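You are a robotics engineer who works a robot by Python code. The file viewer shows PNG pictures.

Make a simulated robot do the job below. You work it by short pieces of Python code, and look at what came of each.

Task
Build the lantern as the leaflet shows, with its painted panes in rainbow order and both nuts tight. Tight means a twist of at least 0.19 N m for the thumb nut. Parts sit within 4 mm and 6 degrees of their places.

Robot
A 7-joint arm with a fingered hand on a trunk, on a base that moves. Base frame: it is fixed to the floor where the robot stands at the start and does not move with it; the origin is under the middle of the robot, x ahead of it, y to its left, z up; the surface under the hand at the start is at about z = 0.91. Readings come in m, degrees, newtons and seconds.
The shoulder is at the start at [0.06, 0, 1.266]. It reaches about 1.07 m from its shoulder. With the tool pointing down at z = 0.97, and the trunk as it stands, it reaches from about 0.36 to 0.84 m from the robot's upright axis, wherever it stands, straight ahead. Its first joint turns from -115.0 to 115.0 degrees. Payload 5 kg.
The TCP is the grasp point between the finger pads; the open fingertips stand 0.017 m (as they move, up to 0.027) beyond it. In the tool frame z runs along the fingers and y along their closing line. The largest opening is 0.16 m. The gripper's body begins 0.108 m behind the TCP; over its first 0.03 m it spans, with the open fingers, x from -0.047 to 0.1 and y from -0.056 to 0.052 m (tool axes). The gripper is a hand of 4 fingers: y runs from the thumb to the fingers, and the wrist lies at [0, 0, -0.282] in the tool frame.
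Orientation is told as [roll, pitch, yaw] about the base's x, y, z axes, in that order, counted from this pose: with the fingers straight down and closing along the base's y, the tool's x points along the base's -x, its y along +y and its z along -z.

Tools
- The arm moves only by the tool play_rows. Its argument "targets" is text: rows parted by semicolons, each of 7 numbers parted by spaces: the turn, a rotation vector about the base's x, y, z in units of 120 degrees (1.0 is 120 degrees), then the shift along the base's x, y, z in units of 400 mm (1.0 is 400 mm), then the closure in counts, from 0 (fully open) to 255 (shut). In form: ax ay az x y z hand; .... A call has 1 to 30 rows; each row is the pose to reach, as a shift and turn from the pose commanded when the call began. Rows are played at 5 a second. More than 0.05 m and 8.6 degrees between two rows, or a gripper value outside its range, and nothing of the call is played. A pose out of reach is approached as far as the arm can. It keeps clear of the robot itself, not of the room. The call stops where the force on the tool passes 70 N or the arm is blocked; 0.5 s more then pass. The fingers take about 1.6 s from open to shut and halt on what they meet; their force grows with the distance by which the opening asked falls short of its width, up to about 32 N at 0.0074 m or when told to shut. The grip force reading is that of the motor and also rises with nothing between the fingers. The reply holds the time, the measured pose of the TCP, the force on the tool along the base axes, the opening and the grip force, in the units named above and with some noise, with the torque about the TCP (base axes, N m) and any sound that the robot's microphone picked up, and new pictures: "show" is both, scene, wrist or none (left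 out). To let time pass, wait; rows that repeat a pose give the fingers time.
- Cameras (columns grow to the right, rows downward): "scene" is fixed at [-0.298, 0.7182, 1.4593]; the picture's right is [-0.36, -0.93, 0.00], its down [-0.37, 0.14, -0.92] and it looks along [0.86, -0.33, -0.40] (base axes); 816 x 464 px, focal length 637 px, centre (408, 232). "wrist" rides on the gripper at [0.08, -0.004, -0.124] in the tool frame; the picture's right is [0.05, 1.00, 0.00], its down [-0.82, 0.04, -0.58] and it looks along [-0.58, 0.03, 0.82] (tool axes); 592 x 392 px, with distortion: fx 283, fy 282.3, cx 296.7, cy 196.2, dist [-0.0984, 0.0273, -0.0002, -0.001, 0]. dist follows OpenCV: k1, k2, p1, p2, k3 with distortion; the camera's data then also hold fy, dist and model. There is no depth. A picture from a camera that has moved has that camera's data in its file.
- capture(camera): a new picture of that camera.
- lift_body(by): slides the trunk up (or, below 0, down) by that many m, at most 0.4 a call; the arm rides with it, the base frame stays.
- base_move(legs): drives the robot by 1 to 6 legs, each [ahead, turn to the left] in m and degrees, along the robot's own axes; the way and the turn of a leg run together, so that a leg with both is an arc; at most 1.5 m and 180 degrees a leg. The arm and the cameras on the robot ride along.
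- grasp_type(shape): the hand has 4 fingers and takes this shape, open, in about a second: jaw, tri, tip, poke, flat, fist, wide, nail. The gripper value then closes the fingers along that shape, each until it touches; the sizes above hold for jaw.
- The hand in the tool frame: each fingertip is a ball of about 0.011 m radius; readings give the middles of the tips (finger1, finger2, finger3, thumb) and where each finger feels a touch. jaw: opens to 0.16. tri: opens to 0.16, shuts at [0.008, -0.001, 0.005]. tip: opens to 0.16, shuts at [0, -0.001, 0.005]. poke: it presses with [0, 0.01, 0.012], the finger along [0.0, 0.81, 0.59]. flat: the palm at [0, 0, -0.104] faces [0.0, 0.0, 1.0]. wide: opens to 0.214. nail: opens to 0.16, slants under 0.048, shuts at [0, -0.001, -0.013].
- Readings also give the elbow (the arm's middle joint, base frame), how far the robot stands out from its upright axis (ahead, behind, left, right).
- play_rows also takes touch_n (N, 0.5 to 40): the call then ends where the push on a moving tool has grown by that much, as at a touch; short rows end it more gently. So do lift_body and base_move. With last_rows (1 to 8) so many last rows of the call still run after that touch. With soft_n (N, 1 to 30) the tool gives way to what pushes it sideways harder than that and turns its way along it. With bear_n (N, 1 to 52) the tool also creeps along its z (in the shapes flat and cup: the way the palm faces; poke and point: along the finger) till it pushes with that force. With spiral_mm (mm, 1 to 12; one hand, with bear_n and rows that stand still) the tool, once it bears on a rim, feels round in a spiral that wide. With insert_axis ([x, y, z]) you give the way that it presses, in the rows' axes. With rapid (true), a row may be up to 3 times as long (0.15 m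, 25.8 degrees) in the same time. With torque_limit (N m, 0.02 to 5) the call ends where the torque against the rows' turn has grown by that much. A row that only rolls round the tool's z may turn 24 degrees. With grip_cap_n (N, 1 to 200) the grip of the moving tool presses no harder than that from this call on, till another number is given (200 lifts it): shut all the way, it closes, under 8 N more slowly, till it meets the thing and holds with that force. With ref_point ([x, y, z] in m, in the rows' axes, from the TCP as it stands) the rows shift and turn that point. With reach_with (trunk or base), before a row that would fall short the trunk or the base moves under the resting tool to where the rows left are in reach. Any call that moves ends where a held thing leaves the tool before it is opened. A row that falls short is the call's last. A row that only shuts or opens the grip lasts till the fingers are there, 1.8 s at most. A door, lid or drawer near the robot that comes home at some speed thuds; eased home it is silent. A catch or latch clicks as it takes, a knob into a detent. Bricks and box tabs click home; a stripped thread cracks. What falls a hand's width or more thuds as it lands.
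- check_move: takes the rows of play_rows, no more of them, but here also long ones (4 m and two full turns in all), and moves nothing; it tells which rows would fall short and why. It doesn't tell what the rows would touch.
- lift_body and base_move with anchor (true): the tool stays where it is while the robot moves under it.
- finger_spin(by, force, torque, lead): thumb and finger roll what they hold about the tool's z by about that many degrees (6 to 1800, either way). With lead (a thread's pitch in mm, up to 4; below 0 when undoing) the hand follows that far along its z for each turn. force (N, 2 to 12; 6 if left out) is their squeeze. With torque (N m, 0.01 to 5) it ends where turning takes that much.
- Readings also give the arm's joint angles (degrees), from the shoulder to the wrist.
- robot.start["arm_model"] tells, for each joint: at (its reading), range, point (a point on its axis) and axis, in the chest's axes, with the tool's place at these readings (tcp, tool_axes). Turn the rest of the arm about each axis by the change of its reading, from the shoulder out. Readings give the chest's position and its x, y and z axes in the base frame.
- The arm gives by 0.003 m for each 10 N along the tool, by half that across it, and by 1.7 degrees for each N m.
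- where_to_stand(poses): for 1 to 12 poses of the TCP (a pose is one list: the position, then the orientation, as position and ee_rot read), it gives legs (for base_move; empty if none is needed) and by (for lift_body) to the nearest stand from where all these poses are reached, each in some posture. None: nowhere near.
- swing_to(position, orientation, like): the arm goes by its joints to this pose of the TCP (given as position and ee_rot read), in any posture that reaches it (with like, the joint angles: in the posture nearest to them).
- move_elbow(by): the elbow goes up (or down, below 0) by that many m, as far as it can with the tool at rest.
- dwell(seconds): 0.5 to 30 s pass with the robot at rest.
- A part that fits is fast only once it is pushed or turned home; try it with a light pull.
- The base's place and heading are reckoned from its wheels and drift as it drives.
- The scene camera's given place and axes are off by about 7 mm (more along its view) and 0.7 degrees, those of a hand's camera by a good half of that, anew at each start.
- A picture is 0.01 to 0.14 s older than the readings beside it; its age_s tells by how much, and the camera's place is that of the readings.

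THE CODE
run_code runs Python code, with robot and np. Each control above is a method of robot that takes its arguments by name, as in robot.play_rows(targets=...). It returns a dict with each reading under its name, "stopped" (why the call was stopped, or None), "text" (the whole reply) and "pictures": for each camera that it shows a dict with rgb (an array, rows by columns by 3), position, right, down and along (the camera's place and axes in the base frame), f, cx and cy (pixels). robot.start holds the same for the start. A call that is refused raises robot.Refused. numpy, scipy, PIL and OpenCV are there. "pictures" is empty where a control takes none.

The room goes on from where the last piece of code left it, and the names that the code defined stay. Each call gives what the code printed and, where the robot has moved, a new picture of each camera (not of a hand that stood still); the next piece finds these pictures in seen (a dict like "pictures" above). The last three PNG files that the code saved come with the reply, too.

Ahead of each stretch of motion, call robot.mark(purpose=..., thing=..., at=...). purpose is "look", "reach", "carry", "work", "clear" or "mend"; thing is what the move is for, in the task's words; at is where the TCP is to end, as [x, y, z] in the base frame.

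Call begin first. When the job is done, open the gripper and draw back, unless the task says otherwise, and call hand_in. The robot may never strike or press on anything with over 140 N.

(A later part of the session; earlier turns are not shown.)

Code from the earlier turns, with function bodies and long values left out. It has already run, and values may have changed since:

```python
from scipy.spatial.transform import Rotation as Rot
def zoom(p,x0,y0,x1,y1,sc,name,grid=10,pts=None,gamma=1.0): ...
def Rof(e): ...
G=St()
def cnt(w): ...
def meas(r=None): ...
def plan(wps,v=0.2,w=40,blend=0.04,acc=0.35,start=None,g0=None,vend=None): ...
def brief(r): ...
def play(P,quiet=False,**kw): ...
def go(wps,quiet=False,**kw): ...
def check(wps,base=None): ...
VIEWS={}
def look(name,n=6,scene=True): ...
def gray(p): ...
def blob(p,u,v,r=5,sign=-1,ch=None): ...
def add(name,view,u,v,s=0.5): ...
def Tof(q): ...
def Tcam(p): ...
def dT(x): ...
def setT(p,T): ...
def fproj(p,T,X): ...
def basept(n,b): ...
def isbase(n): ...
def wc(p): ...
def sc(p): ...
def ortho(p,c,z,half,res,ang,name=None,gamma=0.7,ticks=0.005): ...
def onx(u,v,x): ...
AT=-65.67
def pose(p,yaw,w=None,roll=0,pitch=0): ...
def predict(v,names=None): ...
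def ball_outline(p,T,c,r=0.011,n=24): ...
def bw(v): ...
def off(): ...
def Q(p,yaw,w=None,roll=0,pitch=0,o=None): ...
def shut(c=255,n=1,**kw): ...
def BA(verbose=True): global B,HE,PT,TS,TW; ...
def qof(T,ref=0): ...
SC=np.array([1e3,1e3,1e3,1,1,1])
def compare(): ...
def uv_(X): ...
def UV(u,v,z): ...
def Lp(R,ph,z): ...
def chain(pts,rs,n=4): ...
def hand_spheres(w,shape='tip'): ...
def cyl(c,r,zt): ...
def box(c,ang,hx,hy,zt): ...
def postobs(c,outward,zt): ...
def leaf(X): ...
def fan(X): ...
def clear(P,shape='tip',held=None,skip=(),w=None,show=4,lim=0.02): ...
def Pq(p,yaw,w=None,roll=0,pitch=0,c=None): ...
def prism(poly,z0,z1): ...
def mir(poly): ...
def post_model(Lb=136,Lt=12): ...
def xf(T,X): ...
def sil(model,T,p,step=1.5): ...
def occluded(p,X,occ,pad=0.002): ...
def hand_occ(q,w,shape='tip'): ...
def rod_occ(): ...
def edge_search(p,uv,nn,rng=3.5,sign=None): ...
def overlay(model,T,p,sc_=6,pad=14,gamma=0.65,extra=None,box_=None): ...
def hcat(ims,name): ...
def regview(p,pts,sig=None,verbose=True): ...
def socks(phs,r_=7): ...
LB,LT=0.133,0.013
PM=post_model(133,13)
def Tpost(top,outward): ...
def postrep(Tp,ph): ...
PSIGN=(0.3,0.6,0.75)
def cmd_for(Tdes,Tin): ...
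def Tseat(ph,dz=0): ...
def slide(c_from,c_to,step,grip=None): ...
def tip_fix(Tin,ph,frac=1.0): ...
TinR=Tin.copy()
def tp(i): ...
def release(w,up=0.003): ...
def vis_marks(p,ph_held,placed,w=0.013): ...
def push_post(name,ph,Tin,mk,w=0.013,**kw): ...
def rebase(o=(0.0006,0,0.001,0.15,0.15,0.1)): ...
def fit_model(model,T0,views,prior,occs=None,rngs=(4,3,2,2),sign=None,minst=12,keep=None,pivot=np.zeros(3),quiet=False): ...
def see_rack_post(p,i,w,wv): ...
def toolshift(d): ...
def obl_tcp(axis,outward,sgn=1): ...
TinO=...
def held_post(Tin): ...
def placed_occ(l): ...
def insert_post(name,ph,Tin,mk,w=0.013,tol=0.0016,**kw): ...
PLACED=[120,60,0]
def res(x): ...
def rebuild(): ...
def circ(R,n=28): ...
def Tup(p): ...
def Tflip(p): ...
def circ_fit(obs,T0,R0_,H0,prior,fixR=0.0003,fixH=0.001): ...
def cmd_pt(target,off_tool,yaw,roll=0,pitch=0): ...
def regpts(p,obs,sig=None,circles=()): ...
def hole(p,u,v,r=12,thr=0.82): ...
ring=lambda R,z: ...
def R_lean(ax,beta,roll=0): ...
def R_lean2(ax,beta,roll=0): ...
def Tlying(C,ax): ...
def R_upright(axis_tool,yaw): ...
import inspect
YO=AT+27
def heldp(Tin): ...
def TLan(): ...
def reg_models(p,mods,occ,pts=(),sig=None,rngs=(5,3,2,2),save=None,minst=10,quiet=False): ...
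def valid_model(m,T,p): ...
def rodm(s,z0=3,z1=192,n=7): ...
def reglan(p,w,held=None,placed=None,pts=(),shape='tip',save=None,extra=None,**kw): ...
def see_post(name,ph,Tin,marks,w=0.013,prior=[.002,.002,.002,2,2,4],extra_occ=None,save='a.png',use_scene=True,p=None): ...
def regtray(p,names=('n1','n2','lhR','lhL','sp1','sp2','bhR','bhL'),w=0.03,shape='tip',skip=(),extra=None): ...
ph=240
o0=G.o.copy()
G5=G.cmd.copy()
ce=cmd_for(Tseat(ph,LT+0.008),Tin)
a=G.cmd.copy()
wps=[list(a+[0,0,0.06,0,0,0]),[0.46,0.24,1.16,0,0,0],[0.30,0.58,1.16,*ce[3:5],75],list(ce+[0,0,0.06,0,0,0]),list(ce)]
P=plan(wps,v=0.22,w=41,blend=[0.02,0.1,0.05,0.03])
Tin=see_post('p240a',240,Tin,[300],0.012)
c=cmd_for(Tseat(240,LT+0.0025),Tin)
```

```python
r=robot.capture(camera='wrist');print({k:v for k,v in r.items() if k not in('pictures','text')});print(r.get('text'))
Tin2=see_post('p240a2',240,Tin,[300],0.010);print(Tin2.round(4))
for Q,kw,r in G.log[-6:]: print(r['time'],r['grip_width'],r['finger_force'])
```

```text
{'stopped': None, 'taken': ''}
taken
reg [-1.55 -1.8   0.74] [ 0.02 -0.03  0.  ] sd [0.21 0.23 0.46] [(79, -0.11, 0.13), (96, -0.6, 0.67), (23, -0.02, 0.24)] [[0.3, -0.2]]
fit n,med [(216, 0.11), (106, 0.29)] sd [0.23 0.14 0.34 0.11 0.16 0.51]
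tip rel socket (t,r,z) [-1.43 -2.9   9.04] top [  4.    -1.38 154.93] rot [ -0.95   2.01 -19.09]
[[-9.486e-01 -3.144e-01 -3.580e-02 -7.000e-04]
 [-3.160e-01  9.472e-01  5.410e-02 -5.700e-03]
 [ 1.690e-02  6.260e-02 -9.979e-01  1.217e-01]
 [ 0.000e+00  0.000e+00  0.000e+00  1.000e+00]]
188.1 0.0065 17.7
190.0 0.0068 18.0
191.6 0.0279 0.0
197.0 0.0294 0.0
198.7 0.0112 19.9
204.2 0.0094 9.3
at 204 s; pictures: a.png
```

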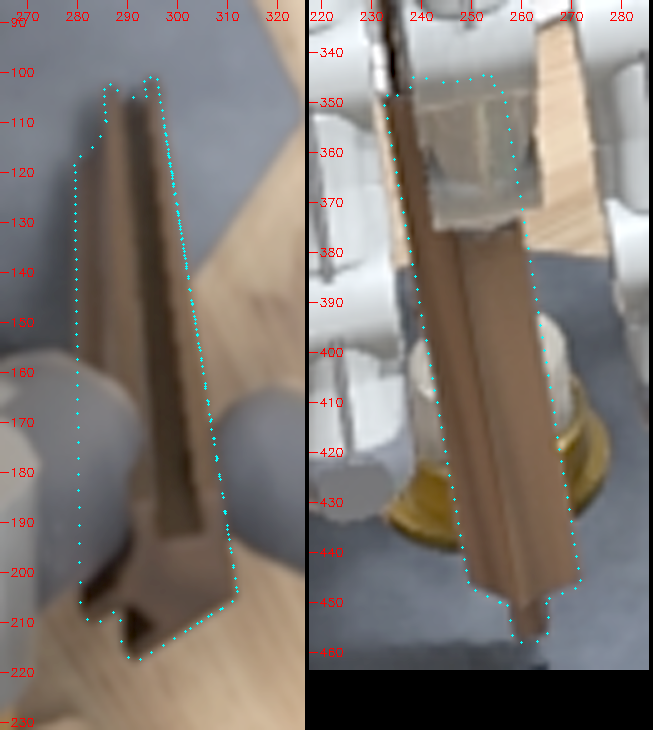

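```python
Tin=Tin2
c=cmd_for(Tseat(240,LT+0.0025),Tin)
clear([np.r_[G.cmd,255],np.r_[c,255],np.r_[c-[0,0,0.018,0,0,0],255]],'tip',w=0.03,show=6,lim=0.03)
r=go([c],v=0.05,w=22)
Tin=see_post('p240b',240,Tin,[300],0.010);print(Tin.round(4),(G.o*SC).round(2))
```

```text
clear(3 rows): ['thumb-p180 27.9@2']
time 205.9 | position [0.3051, 0.6634, 1.0694] | ee_rot [3.1, -2.3, 106.1] | force [-0.3, -0.6, 0.4] | torque [0.01, 0.0, 0.02] | grip_width 0.0087 | finger_force 9.0 | stop None
    fingertips: [[0.0298, 0.1006, 0.0025], [-0.0005, 0.0127, 0.006], [-0.0301, 0.108, -0.0004], [0.0, -0.0161, 0.0036]]
    touch: [-, [-0.0022, 0.0062, 0.0055], -, [-0.0008, -0.0062, 0.0043]]
    joint angles: [-5.7, 36.7, 35.2, 97.8, -37.2, 61.6, -128.3]
    joints allow a turn about the tool's z of: [360.0, -50.0]
    meas-cmd [-2.97  1.33  1.27 -0.15 -0.21 -0.14]
reg [-0.24 -2.23  2.18] [-0.01 -0.    0.08] sd [0.29 0.2  0.46] [(90, -0.13, 0.14), (24, 0.01, 0.08)] [[0.4, -0.1]]
fit n,med [(216, 0.14), (77, 0.12)] sd [0.2  0.13 0.31 0.13 0.16 0.65]
tip rel socket (t,r,z) [1.85 0.46 1.3 ] top [  1.94   1.49 147.3 ] rot [-0.4   0.04  0.58]
[[-9.508e-01 -3.068e-01 -4.290e-02  2.000e-04]
 [-3.090e-01  9.491e-01  6.070e-02 -6.700e-03]
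 [ 2.210e-02  7.100e-02 -9.972e-01  1.220e-01]
 [ 0.000e+00  0.000e+00  0.000e+00  1.000e+00]] [-1.04  2.23 -1.01 -0.14 -0.21 -0.23]
at 206 s; pictures: scene, wrist, a.png
```

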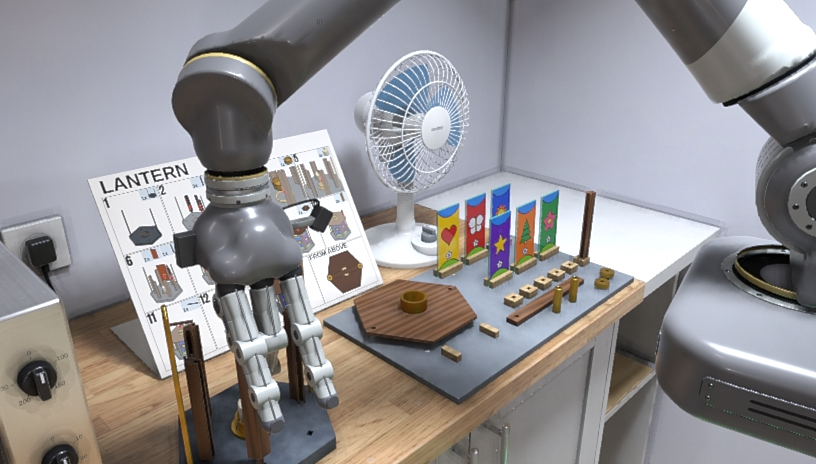

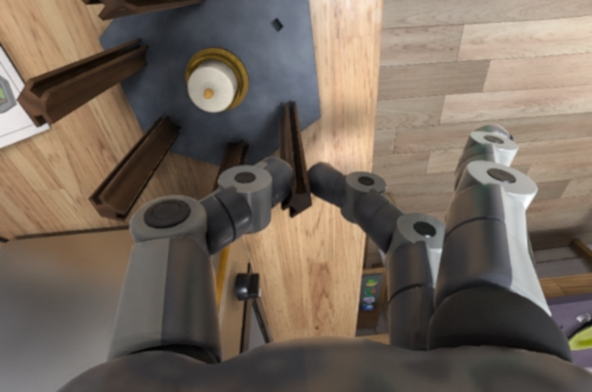

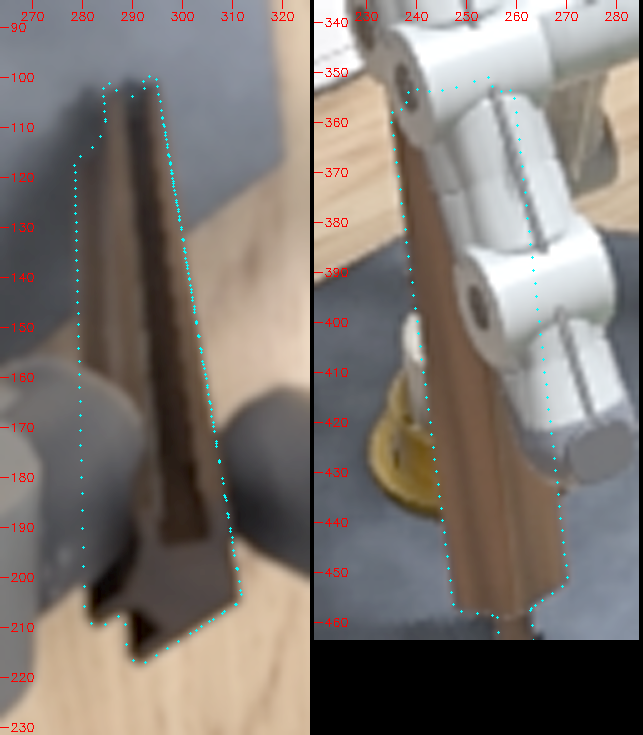

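```python
d,h=tip_fix(Tin,240,0.95);zs=G.true[2]-h-LT
a=G.cmd+d-[0,0,h+0.003,0,0,0]
r=play([list(G.cmd+d)+[255],list(G.cmd+d-[0,0,0.001,0,0,0])+[255],list(a)+[255]],quiet=True);print('entry force',r['force'],r['position'])
if r['force'][2]<2.0:
    r=play(slide(a,a-[0,0,LT-0.003+0.003,0,0,0],0.002),touch_n=5,quiet=True);print('seat z',round(zs,4),'now',r['position'],r['force'],r['stopped'],r['finger_force'])
T2=see_post('p240s',240,Tin,[300],0.010);print(T2.round(4),(G.o*SC).round(2))
```

```text
entry force [0.5, -0.2, -0.6] [0.306, 0.6604, 1.0632]
seat z 1.0528 now [0.3085, 0.6602, 1.0524] [-0.7, -0.8, 2.3] None 16.2
reg [-1.33 -0.95  1.35] [ 0.   -0.01  0.03] sd [0.27 0.19 0.41] [(91, -0.08, 0.13), (12, -0.06, 0.15)] [[0.3, -0.1]]
fit n,med [(228, 0.24), (56, 0.27)] sd [0.36 0.21 0.51 0.17 0.24 0.57]
tip rel socket (t,r,z) [ -0.3   -1.01 -15.54] top [  0.35  -0.22 130.46] rot [-0.31  0.26  0.13]
[[-9.484e-01 -3.137e-01 -4.620e-02 -2.000e-04]
 [-3.160e-01  9.470e-01  5.770e-02 -6.300e-03]
 [ 2.560e-02  6.930e-02 -9.973e-01  1.229e-01]
 [ 0.000e+00  0.000e+00  0.000e+00  1.000e+00]] [ 0.53  1.48  0.23 -0.15 -0.21 -0.27]
at 209 s; pictures: scene, wrist, a.png
```

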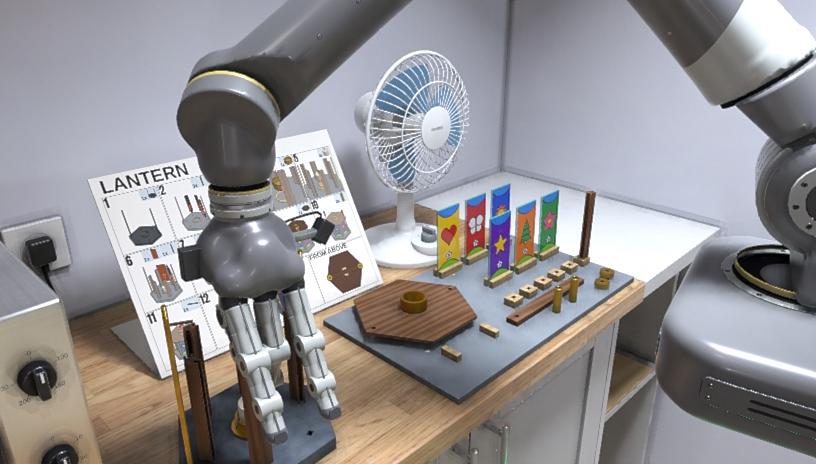

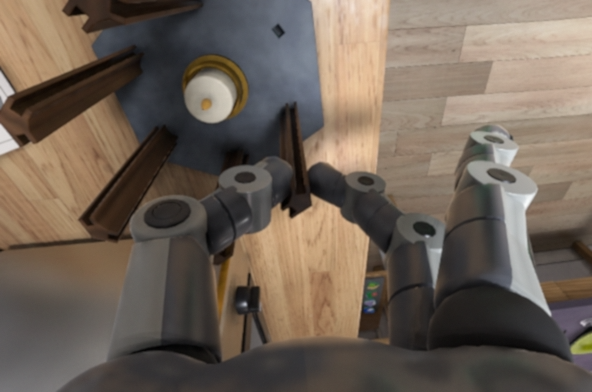

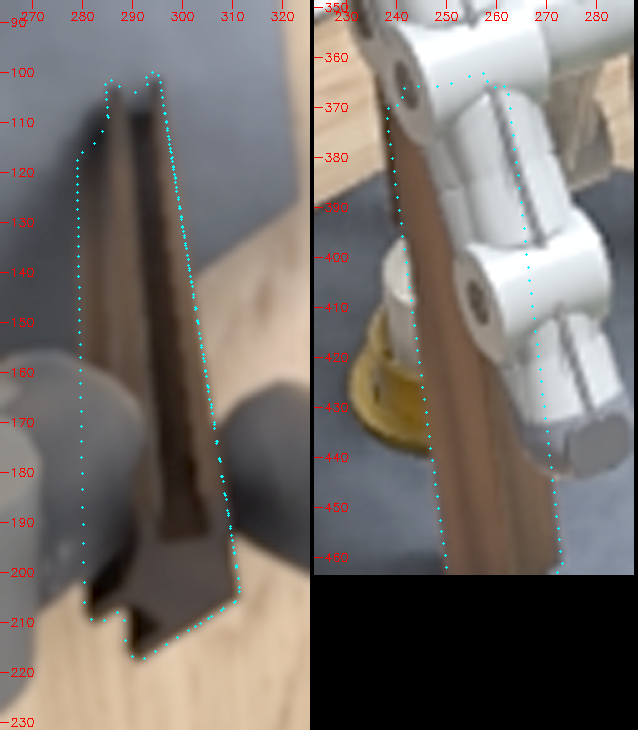

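```python
PLACED.append(240);rebuild()
a=G.cmd+[0,0,0.002,0,0,0]
g6=obl_tcp(tp(6),AT+90);g6[:2]+=[0.0010,0.0008]
wps=[list(a[:2])+[1.17,a[3],a[4],a[5],cnt(0.03)],[0.36,0.46,1.19,0,0,55,cnt(0.033)],[g6[0],g6[1],1.15,4,0,YO,cnt(0.036)],[g6[0],g6[1],1.0595,4,0,YO,cnt(0.036)]]
P=plan(wps,v=0.23,w=41,blend=[0.025,0.12,0.04],acc=0.3,start=a,g0=cnt(0.03))
clear(P,'tip',show=10,lim=0.03);check(wps);print(len(P),np.abs(np.diff(P[:,5])).max(),np.linalg.norm(np.diff(P[:,:3],axis=0),axis=1).max())
```

```text
clear(26 rows): ['f2-p240 5.6@0', 'f1-orange 7.0@25', 'thumb-p240 7.8@0', 'thumb-tp6 8.6@24', 'f2-tp6 8.7@24', 'f2-green 24.0@25', 'f3-green 26.6@25']
every row is in reach
fingertips at the last pose, as now bent (base frame): [[0.664, 0.109, 1.063], [0.632, 0.022, 1.055], [0.714, 0.077, 1.068], [0.613, 0.0, 1.055]]
26 8.041594816300965 0.044719001398839706
at 209 s; pictures: scene, wrist
```

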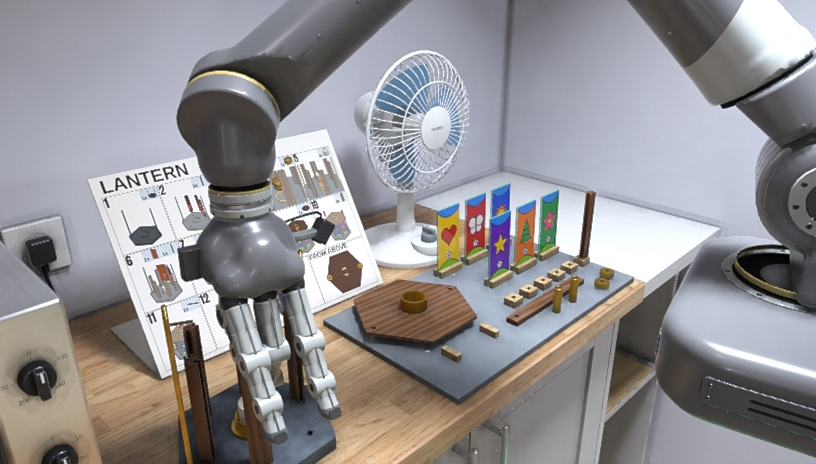

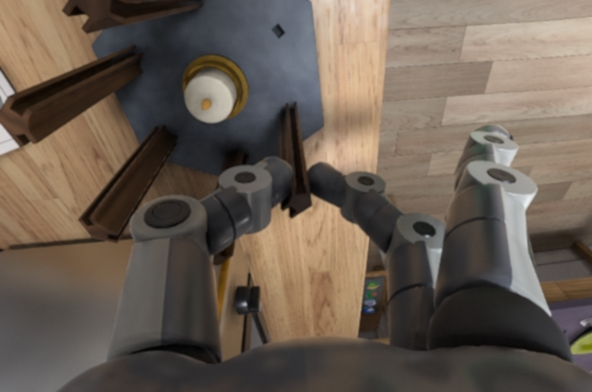

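```python
wps[2][3]=6;wps[3][3]=6
P=plan(wps,v=0.23,w=41,blend=[0.025,0.12,0.04],acc=0.3,start=a,g0=cnt(0.03))
clear(P,'tip',show=6,lim=0.03)
robot.mark(purpose='work',thing='post',at=(G.cmd[:3]-[0,0,0.0012]).round(4).tolist())
r=play([list(G.cmd-[0,0,0.0012,0,0,0])+[255]],quiet=True);print(r['force'],r['position'])
robot.mark(purpose='clear',thing='post',at=[round(a[0],4),round(a[1],4),1.17])
r=play([list(a)+[255],list(a)+[cnt(0.03)]],quiet=True);print(r['grip_width'],r['force'])
robot.mark(purpose='reach',thing='post',at=[round(g6[0],4),round(g6[1],4),1.0595])
r=play(P)
p=look('p6_at',8);wv=regtray(p,w=0.036)
Ti=see_rack_post(p,6,0.036,wv);print('TinO top',xf(TinO,np.array([0,0,LB]))*1e3)
```

```text
clear(26 rows): ['f2-p240 5.6@0', 'thumb-p240 7.8@0', 'thumb-tp6 8.3@24', 'f2-tp6 8.8@24', 'f1-orange 10.5@25', 'f2-green 25.2@25']
[-0.2, -0.2, 3.4] [0.3077, 0.6597, 1.0511]
0.0295 [-0.1, 0.1, -0.5]
time 216.3 | position [0.6238, 0.0121, 1.0591] | ee_rot [5.7, 0.0, -39.2] | force [0.3, -0.9, 0.4] | torque [0.0, -0.01, 0.0] | grip_width 0.0338 | finger_force 0.0 | stop None
    fingertips: [[0.0294, 0.1218, -0.0109], [-0.0004, 0.0274, 0.0056], [-0.03, 0.1239, -0.0142], [-0.0001, -0.03, 0.0037]]
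    joint angles: [46.3, 26.3, -7.4, 109.5, -0.3, 49.9, -89.7]
    joints allow a turn about the tool's z of: [360.0, -120.0]
    meas-cmd [-0.47 -0.34 -0.4  -0.3   0.   -0.53]
reg [-0.5   0.27 -0.01] [-0. -0. -0.] {'n2': (0.0, 0.0)}
o [ 0.09 -0.44 -0.36 -0.3  -0.   -0.53]
fit n,med [(170, 0.14)] sd [0.15 0.1  0.1  0.08 0.09 0.38]
top in tool [-8.3  0.6 -9.2] moved [ 1.3 -0.1  0. ]
TinO top [ -9.79280085   1.45707179 -10.02756418]
at 216 s; pictures: scene, wrist, a.png
```

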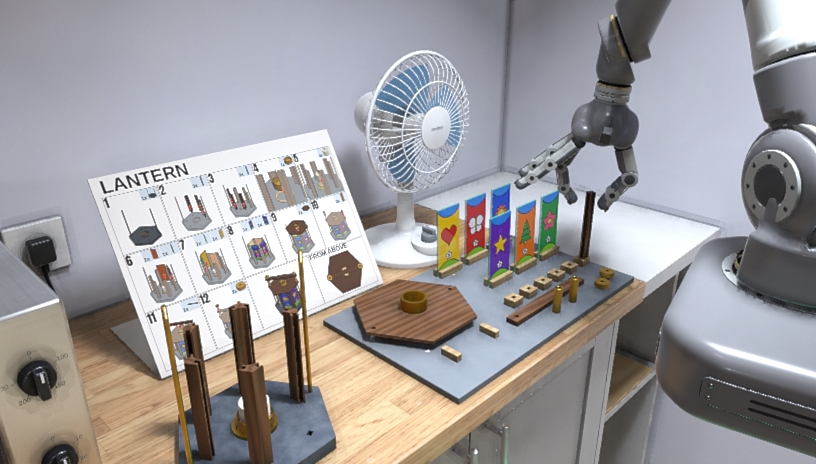

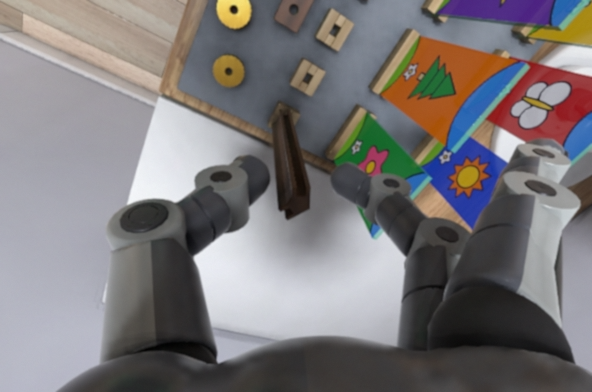

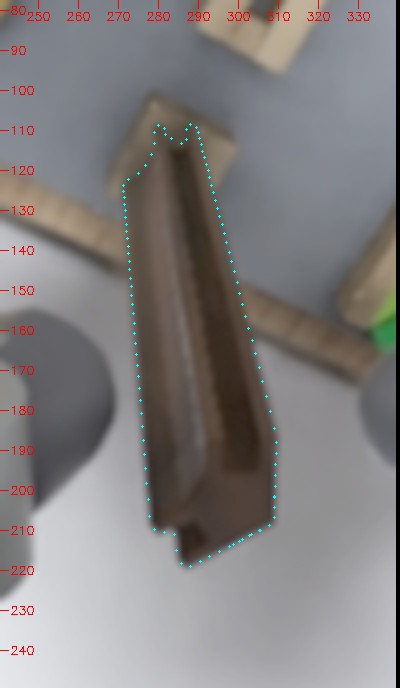

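```python
c=toolshift([0.0013,0.0006,0])
r=play([list(c)+[G.grip],list(c)+[255]],grip_cap_n=18)
p=look('p6_g',8);wv=regtray(p,w=0.008)
T_=fit_model(PM,Tof(G.true)@np.array([[1,0,0,-.0013],[0,1,0,-.0006],[0,0,1,0],[0,0,0,1]])@Ti,[wv],[.002,.002,.0002,1,1,4],hand_occ(G.true,0.01),sign=PSIGN,pivot=np.array([0,0,0]))
Tin=np.linalg.inv(Tof(G.true))@T_;print(Tin.round(4),xf(Tin,np.array([0,0,LB]))*1e3)
RACK=[];rebuild();ph=300
o0=G.o.copy();G.o=np.zeros(6)
G5=G.cmd.copy();G.cmd[5]=-180;ce=cmd_for(Tseat(ph,LT+0.008),Tin);G.cmd=G5;G.o=o0
ce[3]+=0.8;ce[:3]+=Rof([0,0,ce[5]])@np.array([0,0.0,0]);print(ce.round(4))
a=G.cmd.copy()
wps=[list(a+[0,0,0.06,0,0,0]),[0.49,0.22,1.16,6,0,-110],[0.345,0.53,1.15,*ce[3:5],-178],list(ce+[0,-0.004,0.05,0,0,0]),list(ce)]
P=plan(wps,v=0.22,w=41,blend=[0.02,0.1,0.05,0.03])
clear(P,'tip',held=heldp(Tin),w=0.008,show=12,lim=0.035);check(wps);print(len(P))
```

```text
time 218.3 | position [0.6231, 0.0134, 1.0573] | ee_rot [5.7, 0.0, -39.2] | force [0.0, 0.2, 0.6] | torque [0.0, 0.02, -0.02] | grip_width 0.0065 | finger_force 17.8 | stop None
    fingertips: [[0.0301, 0.1101, -0.003], [-0.0003, 0.0144, 0.0056], [-0.0303, 0.1118, -0.0038], [-0.0008, -0.0141, 0.0041]]
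    touch: [-, [-0.0005, 0.0058, 0.0049], -, [-0.0003, -0.0044, 0.0055]]
    joint angles: [46.1, 26.2, -7.4, 109.6, -0.3, 49.7, -89.5]
    joints allow a turn about the tool's z of: [360.0, -120.0]
    meas-cmd [-0.53 -0.31 -2.26 -0.3   0.   -0.53]
reg [-0.92  0.74 -0.  ] [-0. -0. -0.] {'n2': (0.0, 0.0)}
o [ 0.65 -0.32 -2.19 -0.3  -0.   -0.53]
fit n,med [(133, 0.14)] sd [0.54 0.41 0.2  0.2  0.25 0.92]
[[-0.8785 -0.4776 -0.0071 -0.0101]
 [-0.4744  0.8707  0.1297 -0.0138]
 [-0.0558  0.1173 -0.9915  0.123 ]
 [ 0.      0.      0.      1.    ]] [-11.03179236   3.44052597  -8.82399186]
[   0.3501    0.6055    1.0754    8.2519   -0.4071 -183.9362]
clear(24 rows): ['held-counter 8.1@0', 'f1-orange 17.2@0', 'f3-green 32.4@0', 'thumb-p240 33.9@23']
every row is in reach
fingertips at the last pose, as now bent (base frame): [[0.371, 0.495, 1.094], [0.348, 0.591, 1.071], [0.311, 0.497, 1.095], [0.35, 0.618, 1.069]]
24
at 218 s; pictures: scene, wrist
```

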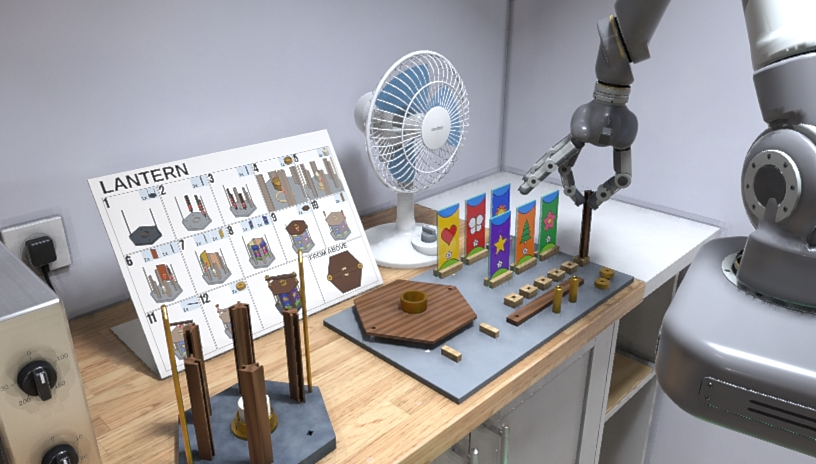

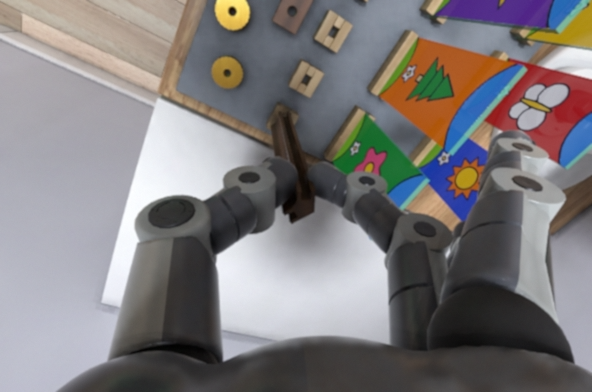

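```python
ce[3]-=0.8
wps=[list(a+[0,0,0.06,0,0,0]),[0.49,0.22,1.16,6,0,-110],[0.345,0.53,1.15,*ce[3:5],-178],list(ce+[0,-0.004,0.05,0,0,0]),list(ce)]
P=plan(wps,v=0.22,w=41,blend=[0.02,0.1,0.05,0.03])
robot.mark(purpose='carry',thing='post',at=[round(ce[0],4),round(ce[1],4),1.053])
r=play(P)
Tin=see_post('p300a',300,Tin,[],0.008);print(Tin.round(4),(G.o*SC).round(2))
c=cmd_for(Tseat(300,LT+0.0025),Tin);print(c.round(4),((c-G.cmd)*SC).round(2))
```

```text
time 223.7 | position [0.3515, 0.6046, 1.0754] | ee_rot [7.5, -0.6, 176.0] | force [-0.9, 1.3, -0.9] | torque [-0.02, 0.0, -0.01] | grip_width 0.0064 | finger_force 18.2 | stop None
    fingertips: [[0.0301, 0.094, 0.004], [0.0006, 0.0139, 0.0061], [-0.0298, 0.1002, 0.0028], [-0.0008, -0.0141, 0.0041]]
    touch: [-, [-0.0001, 0.0061, 0.0052], -, [0.0003, -0.0043, 0.0057]]
    joint angles: [-17.1, 32.0, 14.6, 97.8, -30.3, 69.1, 147.9]
    joints allow a turn about the tool's z of: [140.0, -340.0]
    meas-cmd [ 1.36 -0.9  -0.01  0.05 -0.19 -0.06]
reg [ 0.14 -1.39 -0.57] [ 0.04  0.01 -0.  ] sd [0.15 0.21 0.33] [(72, 0.04, 0.1), (74, -0.45, 0.45), (89, -0.64, 0.64)] []
fit n,med [(141, 0.08), (223, 0.46)] sd [0.42 0.32 0.57 0.17 0.2  0.8 ]
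tip rel socket (t,r,z) [-2.27  1.13  6.74] top [ 6.0000e-02 -6.0000e-01  1.5271e+02] rot [0.68 0.91 0.  ]
[[-0.8788 -0.4768 -0.0186 -0.0099]
 [-0.4757  0.8725  0.1119 -0.0116]
 [-0.0372  0.1072 -0.9935  0.125 ]
 [ 0.      0.      0.      1.    ]] [ 1.61  0.53  0.37  0.01 -0.18 -0.06]
[   0.3498    0.6051    1.0711    6.4192   -0.8836 -183.9237] [-0.33 -0.39 -4.27 -1.03 -0.48  0.01]
at 224 s; pictures: scene, wrist, a.png
```

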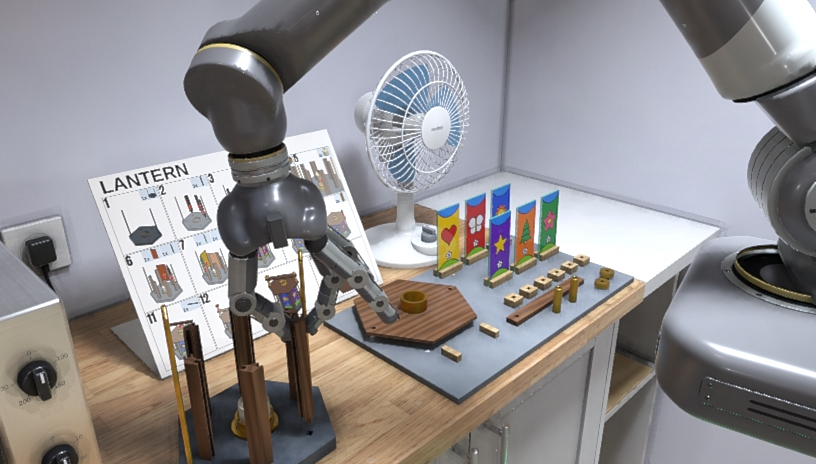

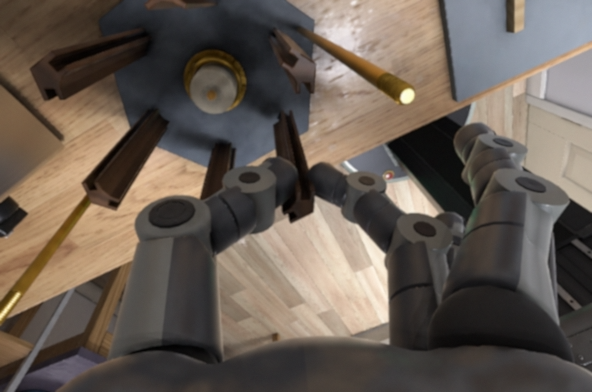

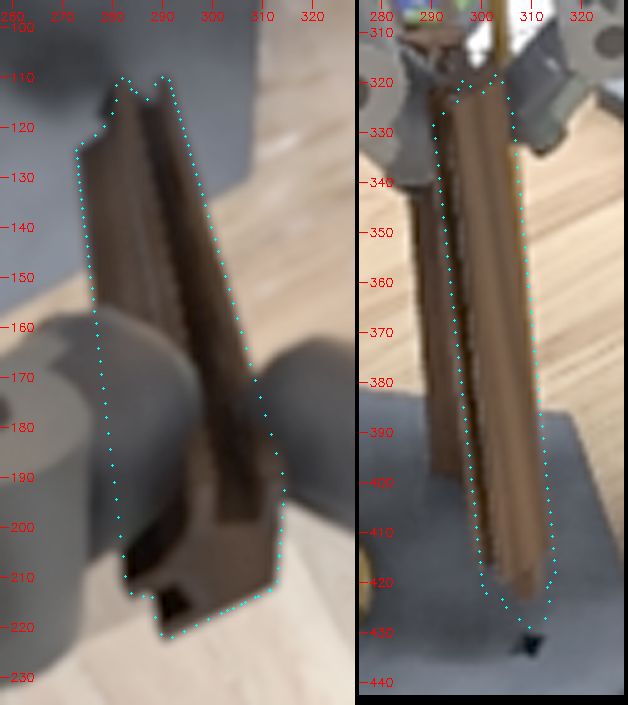

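```python
p=VIEWS['p300a'];q=p['true'];wv=setT(p,Tof(q)@HE);sv=sc(p['S'])
occ=np.vstack([hand_occ(q,0.008),rod_occ(),placed_occ(PLACED)])
ims=[]
for dz in(-0.004,):
    T0=Tin.copy();T0[2,3]+=dz;T0[0,3]+=0.001
    Tp=fit_model(PM,Tof(q)@T0,[wv,sv],[.002,.002,.002,2,2,4],occ,sign=PSIGN,pivot=np.array([0,0,LB-0.008]),rngs=(6,5,4,3,2,2),keep=lambda i,s:np.ones(len(s),bool) if i==0 else s[:,2]<0.03)
    postrep(Tp,300);ims+=[overlay(PM,Tp,wv,6),overlay(PM,Tp,sv,6)];Tn=np.linalg.inv(Tof(q))@Tp;print(Tn.round(4))
hcat(ims,'a.png')
print(fproj(sv,Tcam(sv),Lp(B[4],300,B[2])),blob(sv,310,433,4))
hcat([zoom(sv,285,400,330,445,20,None,5)],'b.png')
```

```text
fit n,med [(140, 0.08), (38, 0.69)] sd [0.75 0.66 1.11 0.22 0.24 0.85]
tip rel socket (t,r,z) [-2.86  0.84  9.34] top [ -1.57  -2.26 155.3 ] rot [1.22 0.5  0.96]
[[-0.8868 -0.462  -0.0079 -0.0091]
 [-0.4601  0.8814  0.1071 -0.0113]
 [-0.0425  0.0987 -0.9942  0.1224]
 [ 0.      0.      0.      1.    ]]
[[309.50606052 432.5252407 ]] (np.float64(309.26), np.float64(432.21))
at 224 s; pictures: a.png, b.png
```

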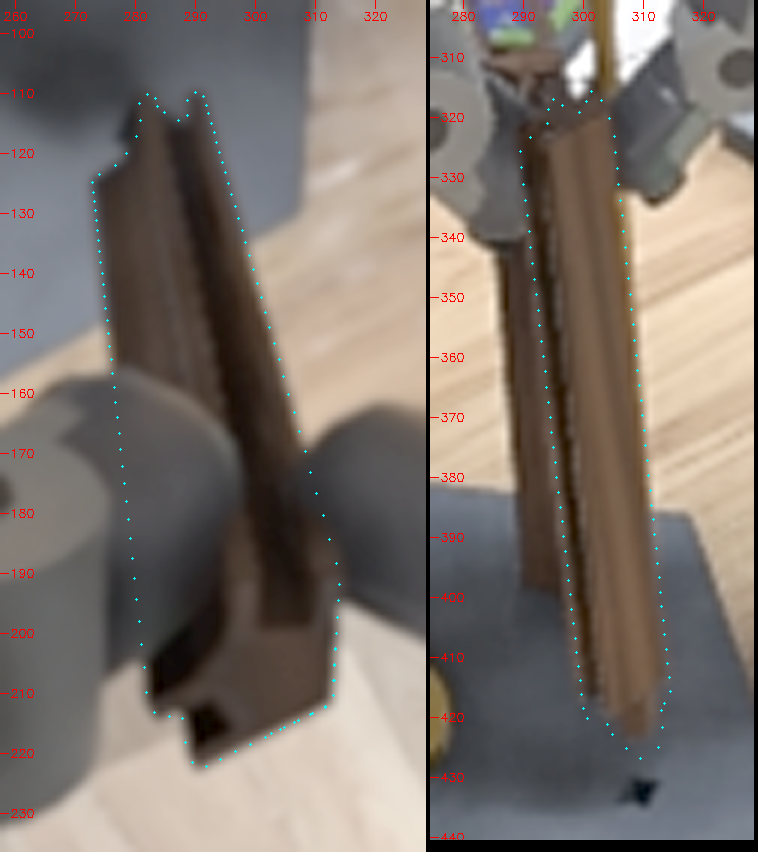

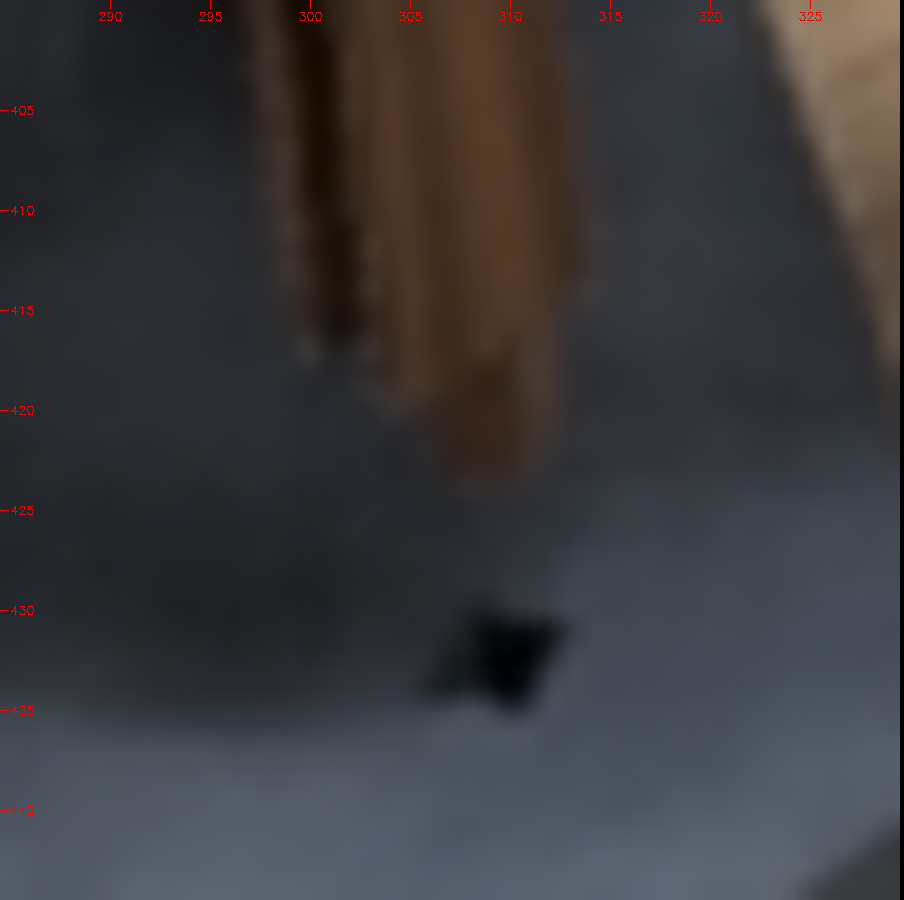

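```python
src=inspect.getsource(fit_model).replace("edge_search(p,s_[:,3:5],s_[:,5:7],rng,sign)","edge_search(p,s_[:,3:5],s_[:,5:7],rng,sign[i] if isinstance(sign,list) else sign)")
exec(src)
CH=(-1.6,0,1.6)
T0=Tn.copy()
Tp=fit_model(PM,Tof(q)@T0,[wv,sv],[.003,.003,.003,2,2,4],occ,sign=[PSIGN,CH],pivot=np.array([0,0,LB-0.008]),rngs=(5,4,3,2,2),keep=lambda i,s:np.ones(len(s),bool) if i==0 else s[:,2]<0.03)
postrep(Tp,300);hcat([overlay(PM,Tp,wv,6),overlay(PM,Tp,sv,6)],'a.png');Tn=np.linalg.inv(Tof(q))@Tp;print(Tn.round(4))
```

```text
fit n,med [(146, 0.09), (71, 0.08)] sd [0.48 0.4  0.71 0.17 0.21 0.7 ]
tip rel socket (t,r,z) [-3.85 -0.09 12.25] top [ -3.52  -4.04 158.2 ] rot [1.55 0.1  2.08]
[[-8.958e-01 -4.445e-01  6.000e-04 -7.700e-03]
 [-4.420e-01  8.908e-01  1.052e-01 -1.130e-02]
 [-4.730e-02  9.390e-02 -9.945e-01  1.195e-01]
 [ 0.000e+00  0.000e+00  0.000e+00  1.000e+00]]
at 224 s; pictures: a.png
```

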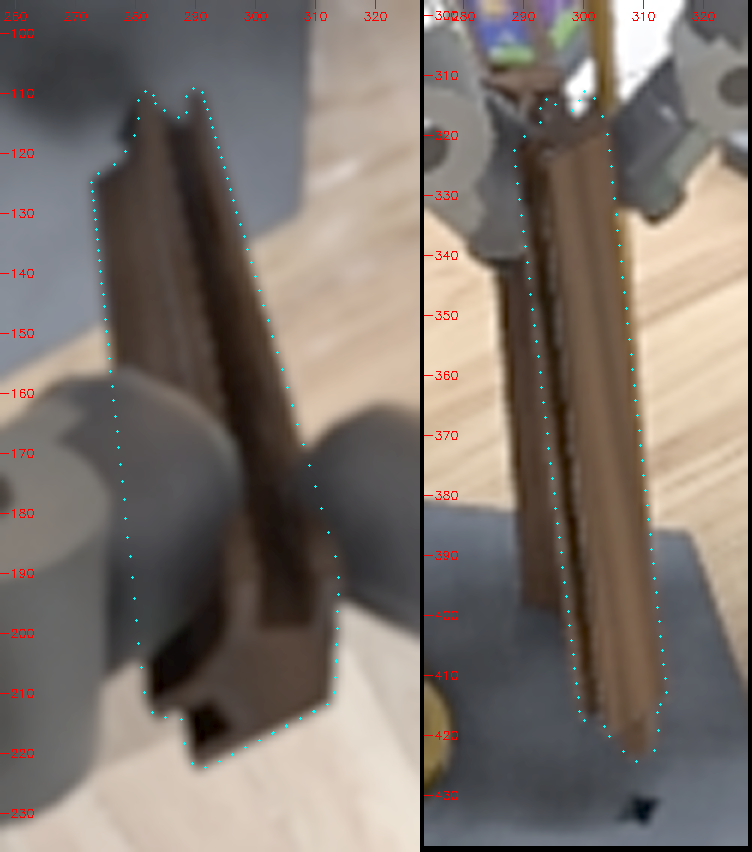

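```python
def foot_fit(p,Tp0,ph,w=0.008,placed=None):
    q=p['true'];wv=setT(p,Tof(q)@HE);sv=sc(p['S'])
    occ=np.vstack([hand_occ(q,w),rod_occ()])
    Tp=fit_model(PM,Tp0,[wv,sv],[.003,.003,.003,.2,.2,1],occ,sign=[PSIGN,CH],pivot=np.zeros(3),rngs=(4,3,2,2),keep=lambda i,s:s[:,2]<0.035)
    postrep(Tp,ph);return Tp,wv,sv
Tf,wv,sv=foot_fit(p,Tp,300)
for nm,ph_ in(('p180b',180),('p180bs',180)):
    v=VIEWS[nm];T_=Tof(v['true'])@np.array([[-0.8711,-0.491,-0.0117,-0.0091],[-0.4904,0.8682,0.0756,-0.0107],[-0.0269,0.0716,-0.9971,0.1217],[0,0,0,1]])
    foot_fit(v,T_,ph_)
hcat([overlay(PM,Tf,wv,6),overlay(PM,Tf,sv,6)],'a.png')
```

```text
fit n,med [(50, 0.09), (79, 0.08)] sd [0.32 0.2  0.68 0.19 0.2  0.79]
tip rel socket (t,r,z) [-3.94 -0.2  13.17] top [ -3.62  -4.09 159.12] rot [1.53 0.1  2.06]
fit n,med [(49, 0.21), (87, 0.06)] sd [0.26 0.15 0.74 0.19 0.2  0.87]
tip rel socket (t,r,z) [-0.4  -0.67  4.54] top [ -0.85  -1.15 150.54] rot [ 0.19 -0.18  0.54]
fit n,med [(49, 0.07), (72, 0.07)] sd [0.24 0.16 1.19 0.19 0.2  0.85]
tip rel socket (t,r,z) [  0.75  -0.14 -13.97] top [  0.15  -0.98 132.03] rot [ 0.33 -0.23  0.51]
at 224 s; pictures: a.png
```

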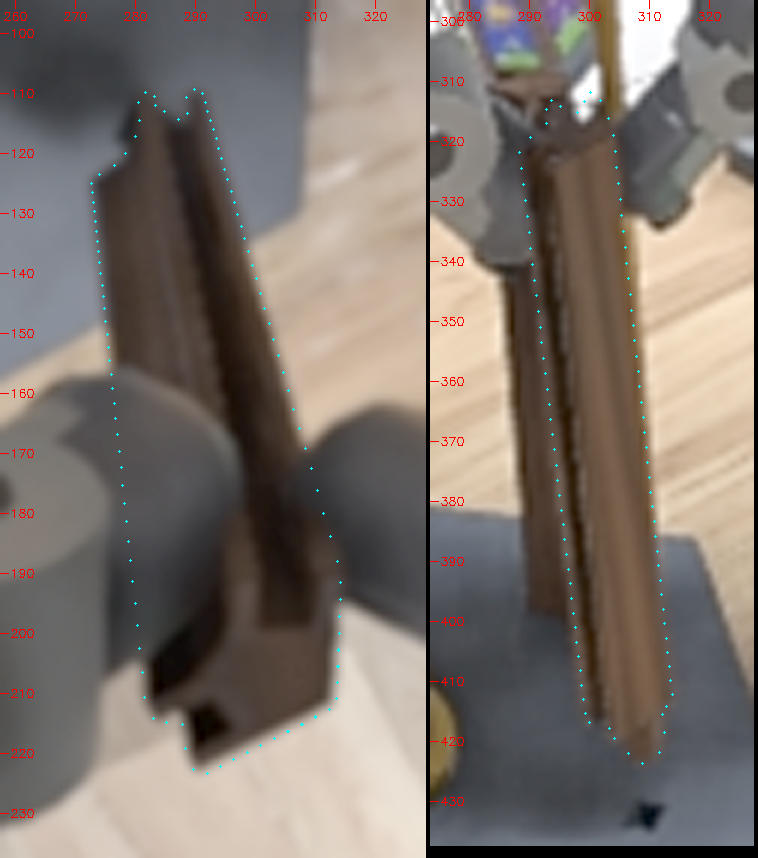

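```python
Tin=np.linalg.inv(Tof(q))@Tf;Tin[:3,:3]=Rot.from_matrix([Tin[:3,:3],T0[:3,:3]]).mean().as_matrix()
G.true=q;G.o=q-G.cmd
c=cmd_for(Tseat(300,LT+0.0055),Tin);print(((c-G.cmd)*SC).round(2))
r=go([c],v=0.05,w=15)
p=look('p300b',10);wv=reglan(p,0.008,heldp(Tin),save='w.png');print((G.o*SC).round(2))
Tf,wv,sv=foot_fit(p,Tof(p['true'])@Tin,300);Tin=np.linalg.inv(Tof(p['true']))@Tf;print(Tin.round(4))
hcat([overlay(PM,Tf,wv,6),overlay(PM,Tf,sv,6)],'a.png')
hcat([zoom(sv,285,400,330,445,20,None,5,gamma=0.6)],'b.png')
```

```text
[-4.55 -1.33 -7.55 -1.36  0.38 -1.5 ]
time 224.5 | position [0.3453, 0.6046, 1.0692] | ee_rot [6.2, -0.2, 174.2] | force [-0.5, 0.7, -0.7] | torque [-0.02, 0.02, -0.02] | grip_width 0.0064 | finger_force 18.3 | stop None
    fingertips: [[0.0301, 0.094, 0.004], [0.0006, 0.0139, 0.0061], [-0.0298, 0.1002, 0.0028], [-0.0008, -0.0141, 0.0041]]
    touch: [-, [-0.0001, 0.0061, 0.005], -, [0.0004, -0.0043, 0.0052]]
    joint angles: [-17.5, 31.4, 14.4, 100.0, -28.9, 65.6, 151.3]
    joints allow a turn about the tool's z of: [130.0, -340.0]
    meas-cmd [-0.29  0.43  1.33  0.1  -0.17 -0.36]
reg [ 0.63 -0.76  1.05] [-0.04  0.01  0.11] sd [0.13 0.2  0.36] [(74, -0.06, 0.1), (71, -0.5, 0.54), (85, -0.59, 0.59)] []
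[ 0.39  1.    0.21  0.15 -0.15 -0.47]
fit n,med [(40, 0.11), (83, 0.12)] sd [0.43 0.26 0.88 0.19 0.2  0.88]
tip rel socket (t,r,z) [1.22 0.6  5.21] top [  1.43   0.37 151.21] rot [ 0.09  0.08 -0.41]
[[-0.8912 -0.4536 -0.0037 -0.0078]
 [-0.4514  0.8859  0.1067 -0.0111]
 [-0.0451  0.0968 -0.9943  0.1187]
 [ 0.      0.      0.      1.    ]]
at 225 s; pictures: scene, wrist, w.png, a.png, b.png
```

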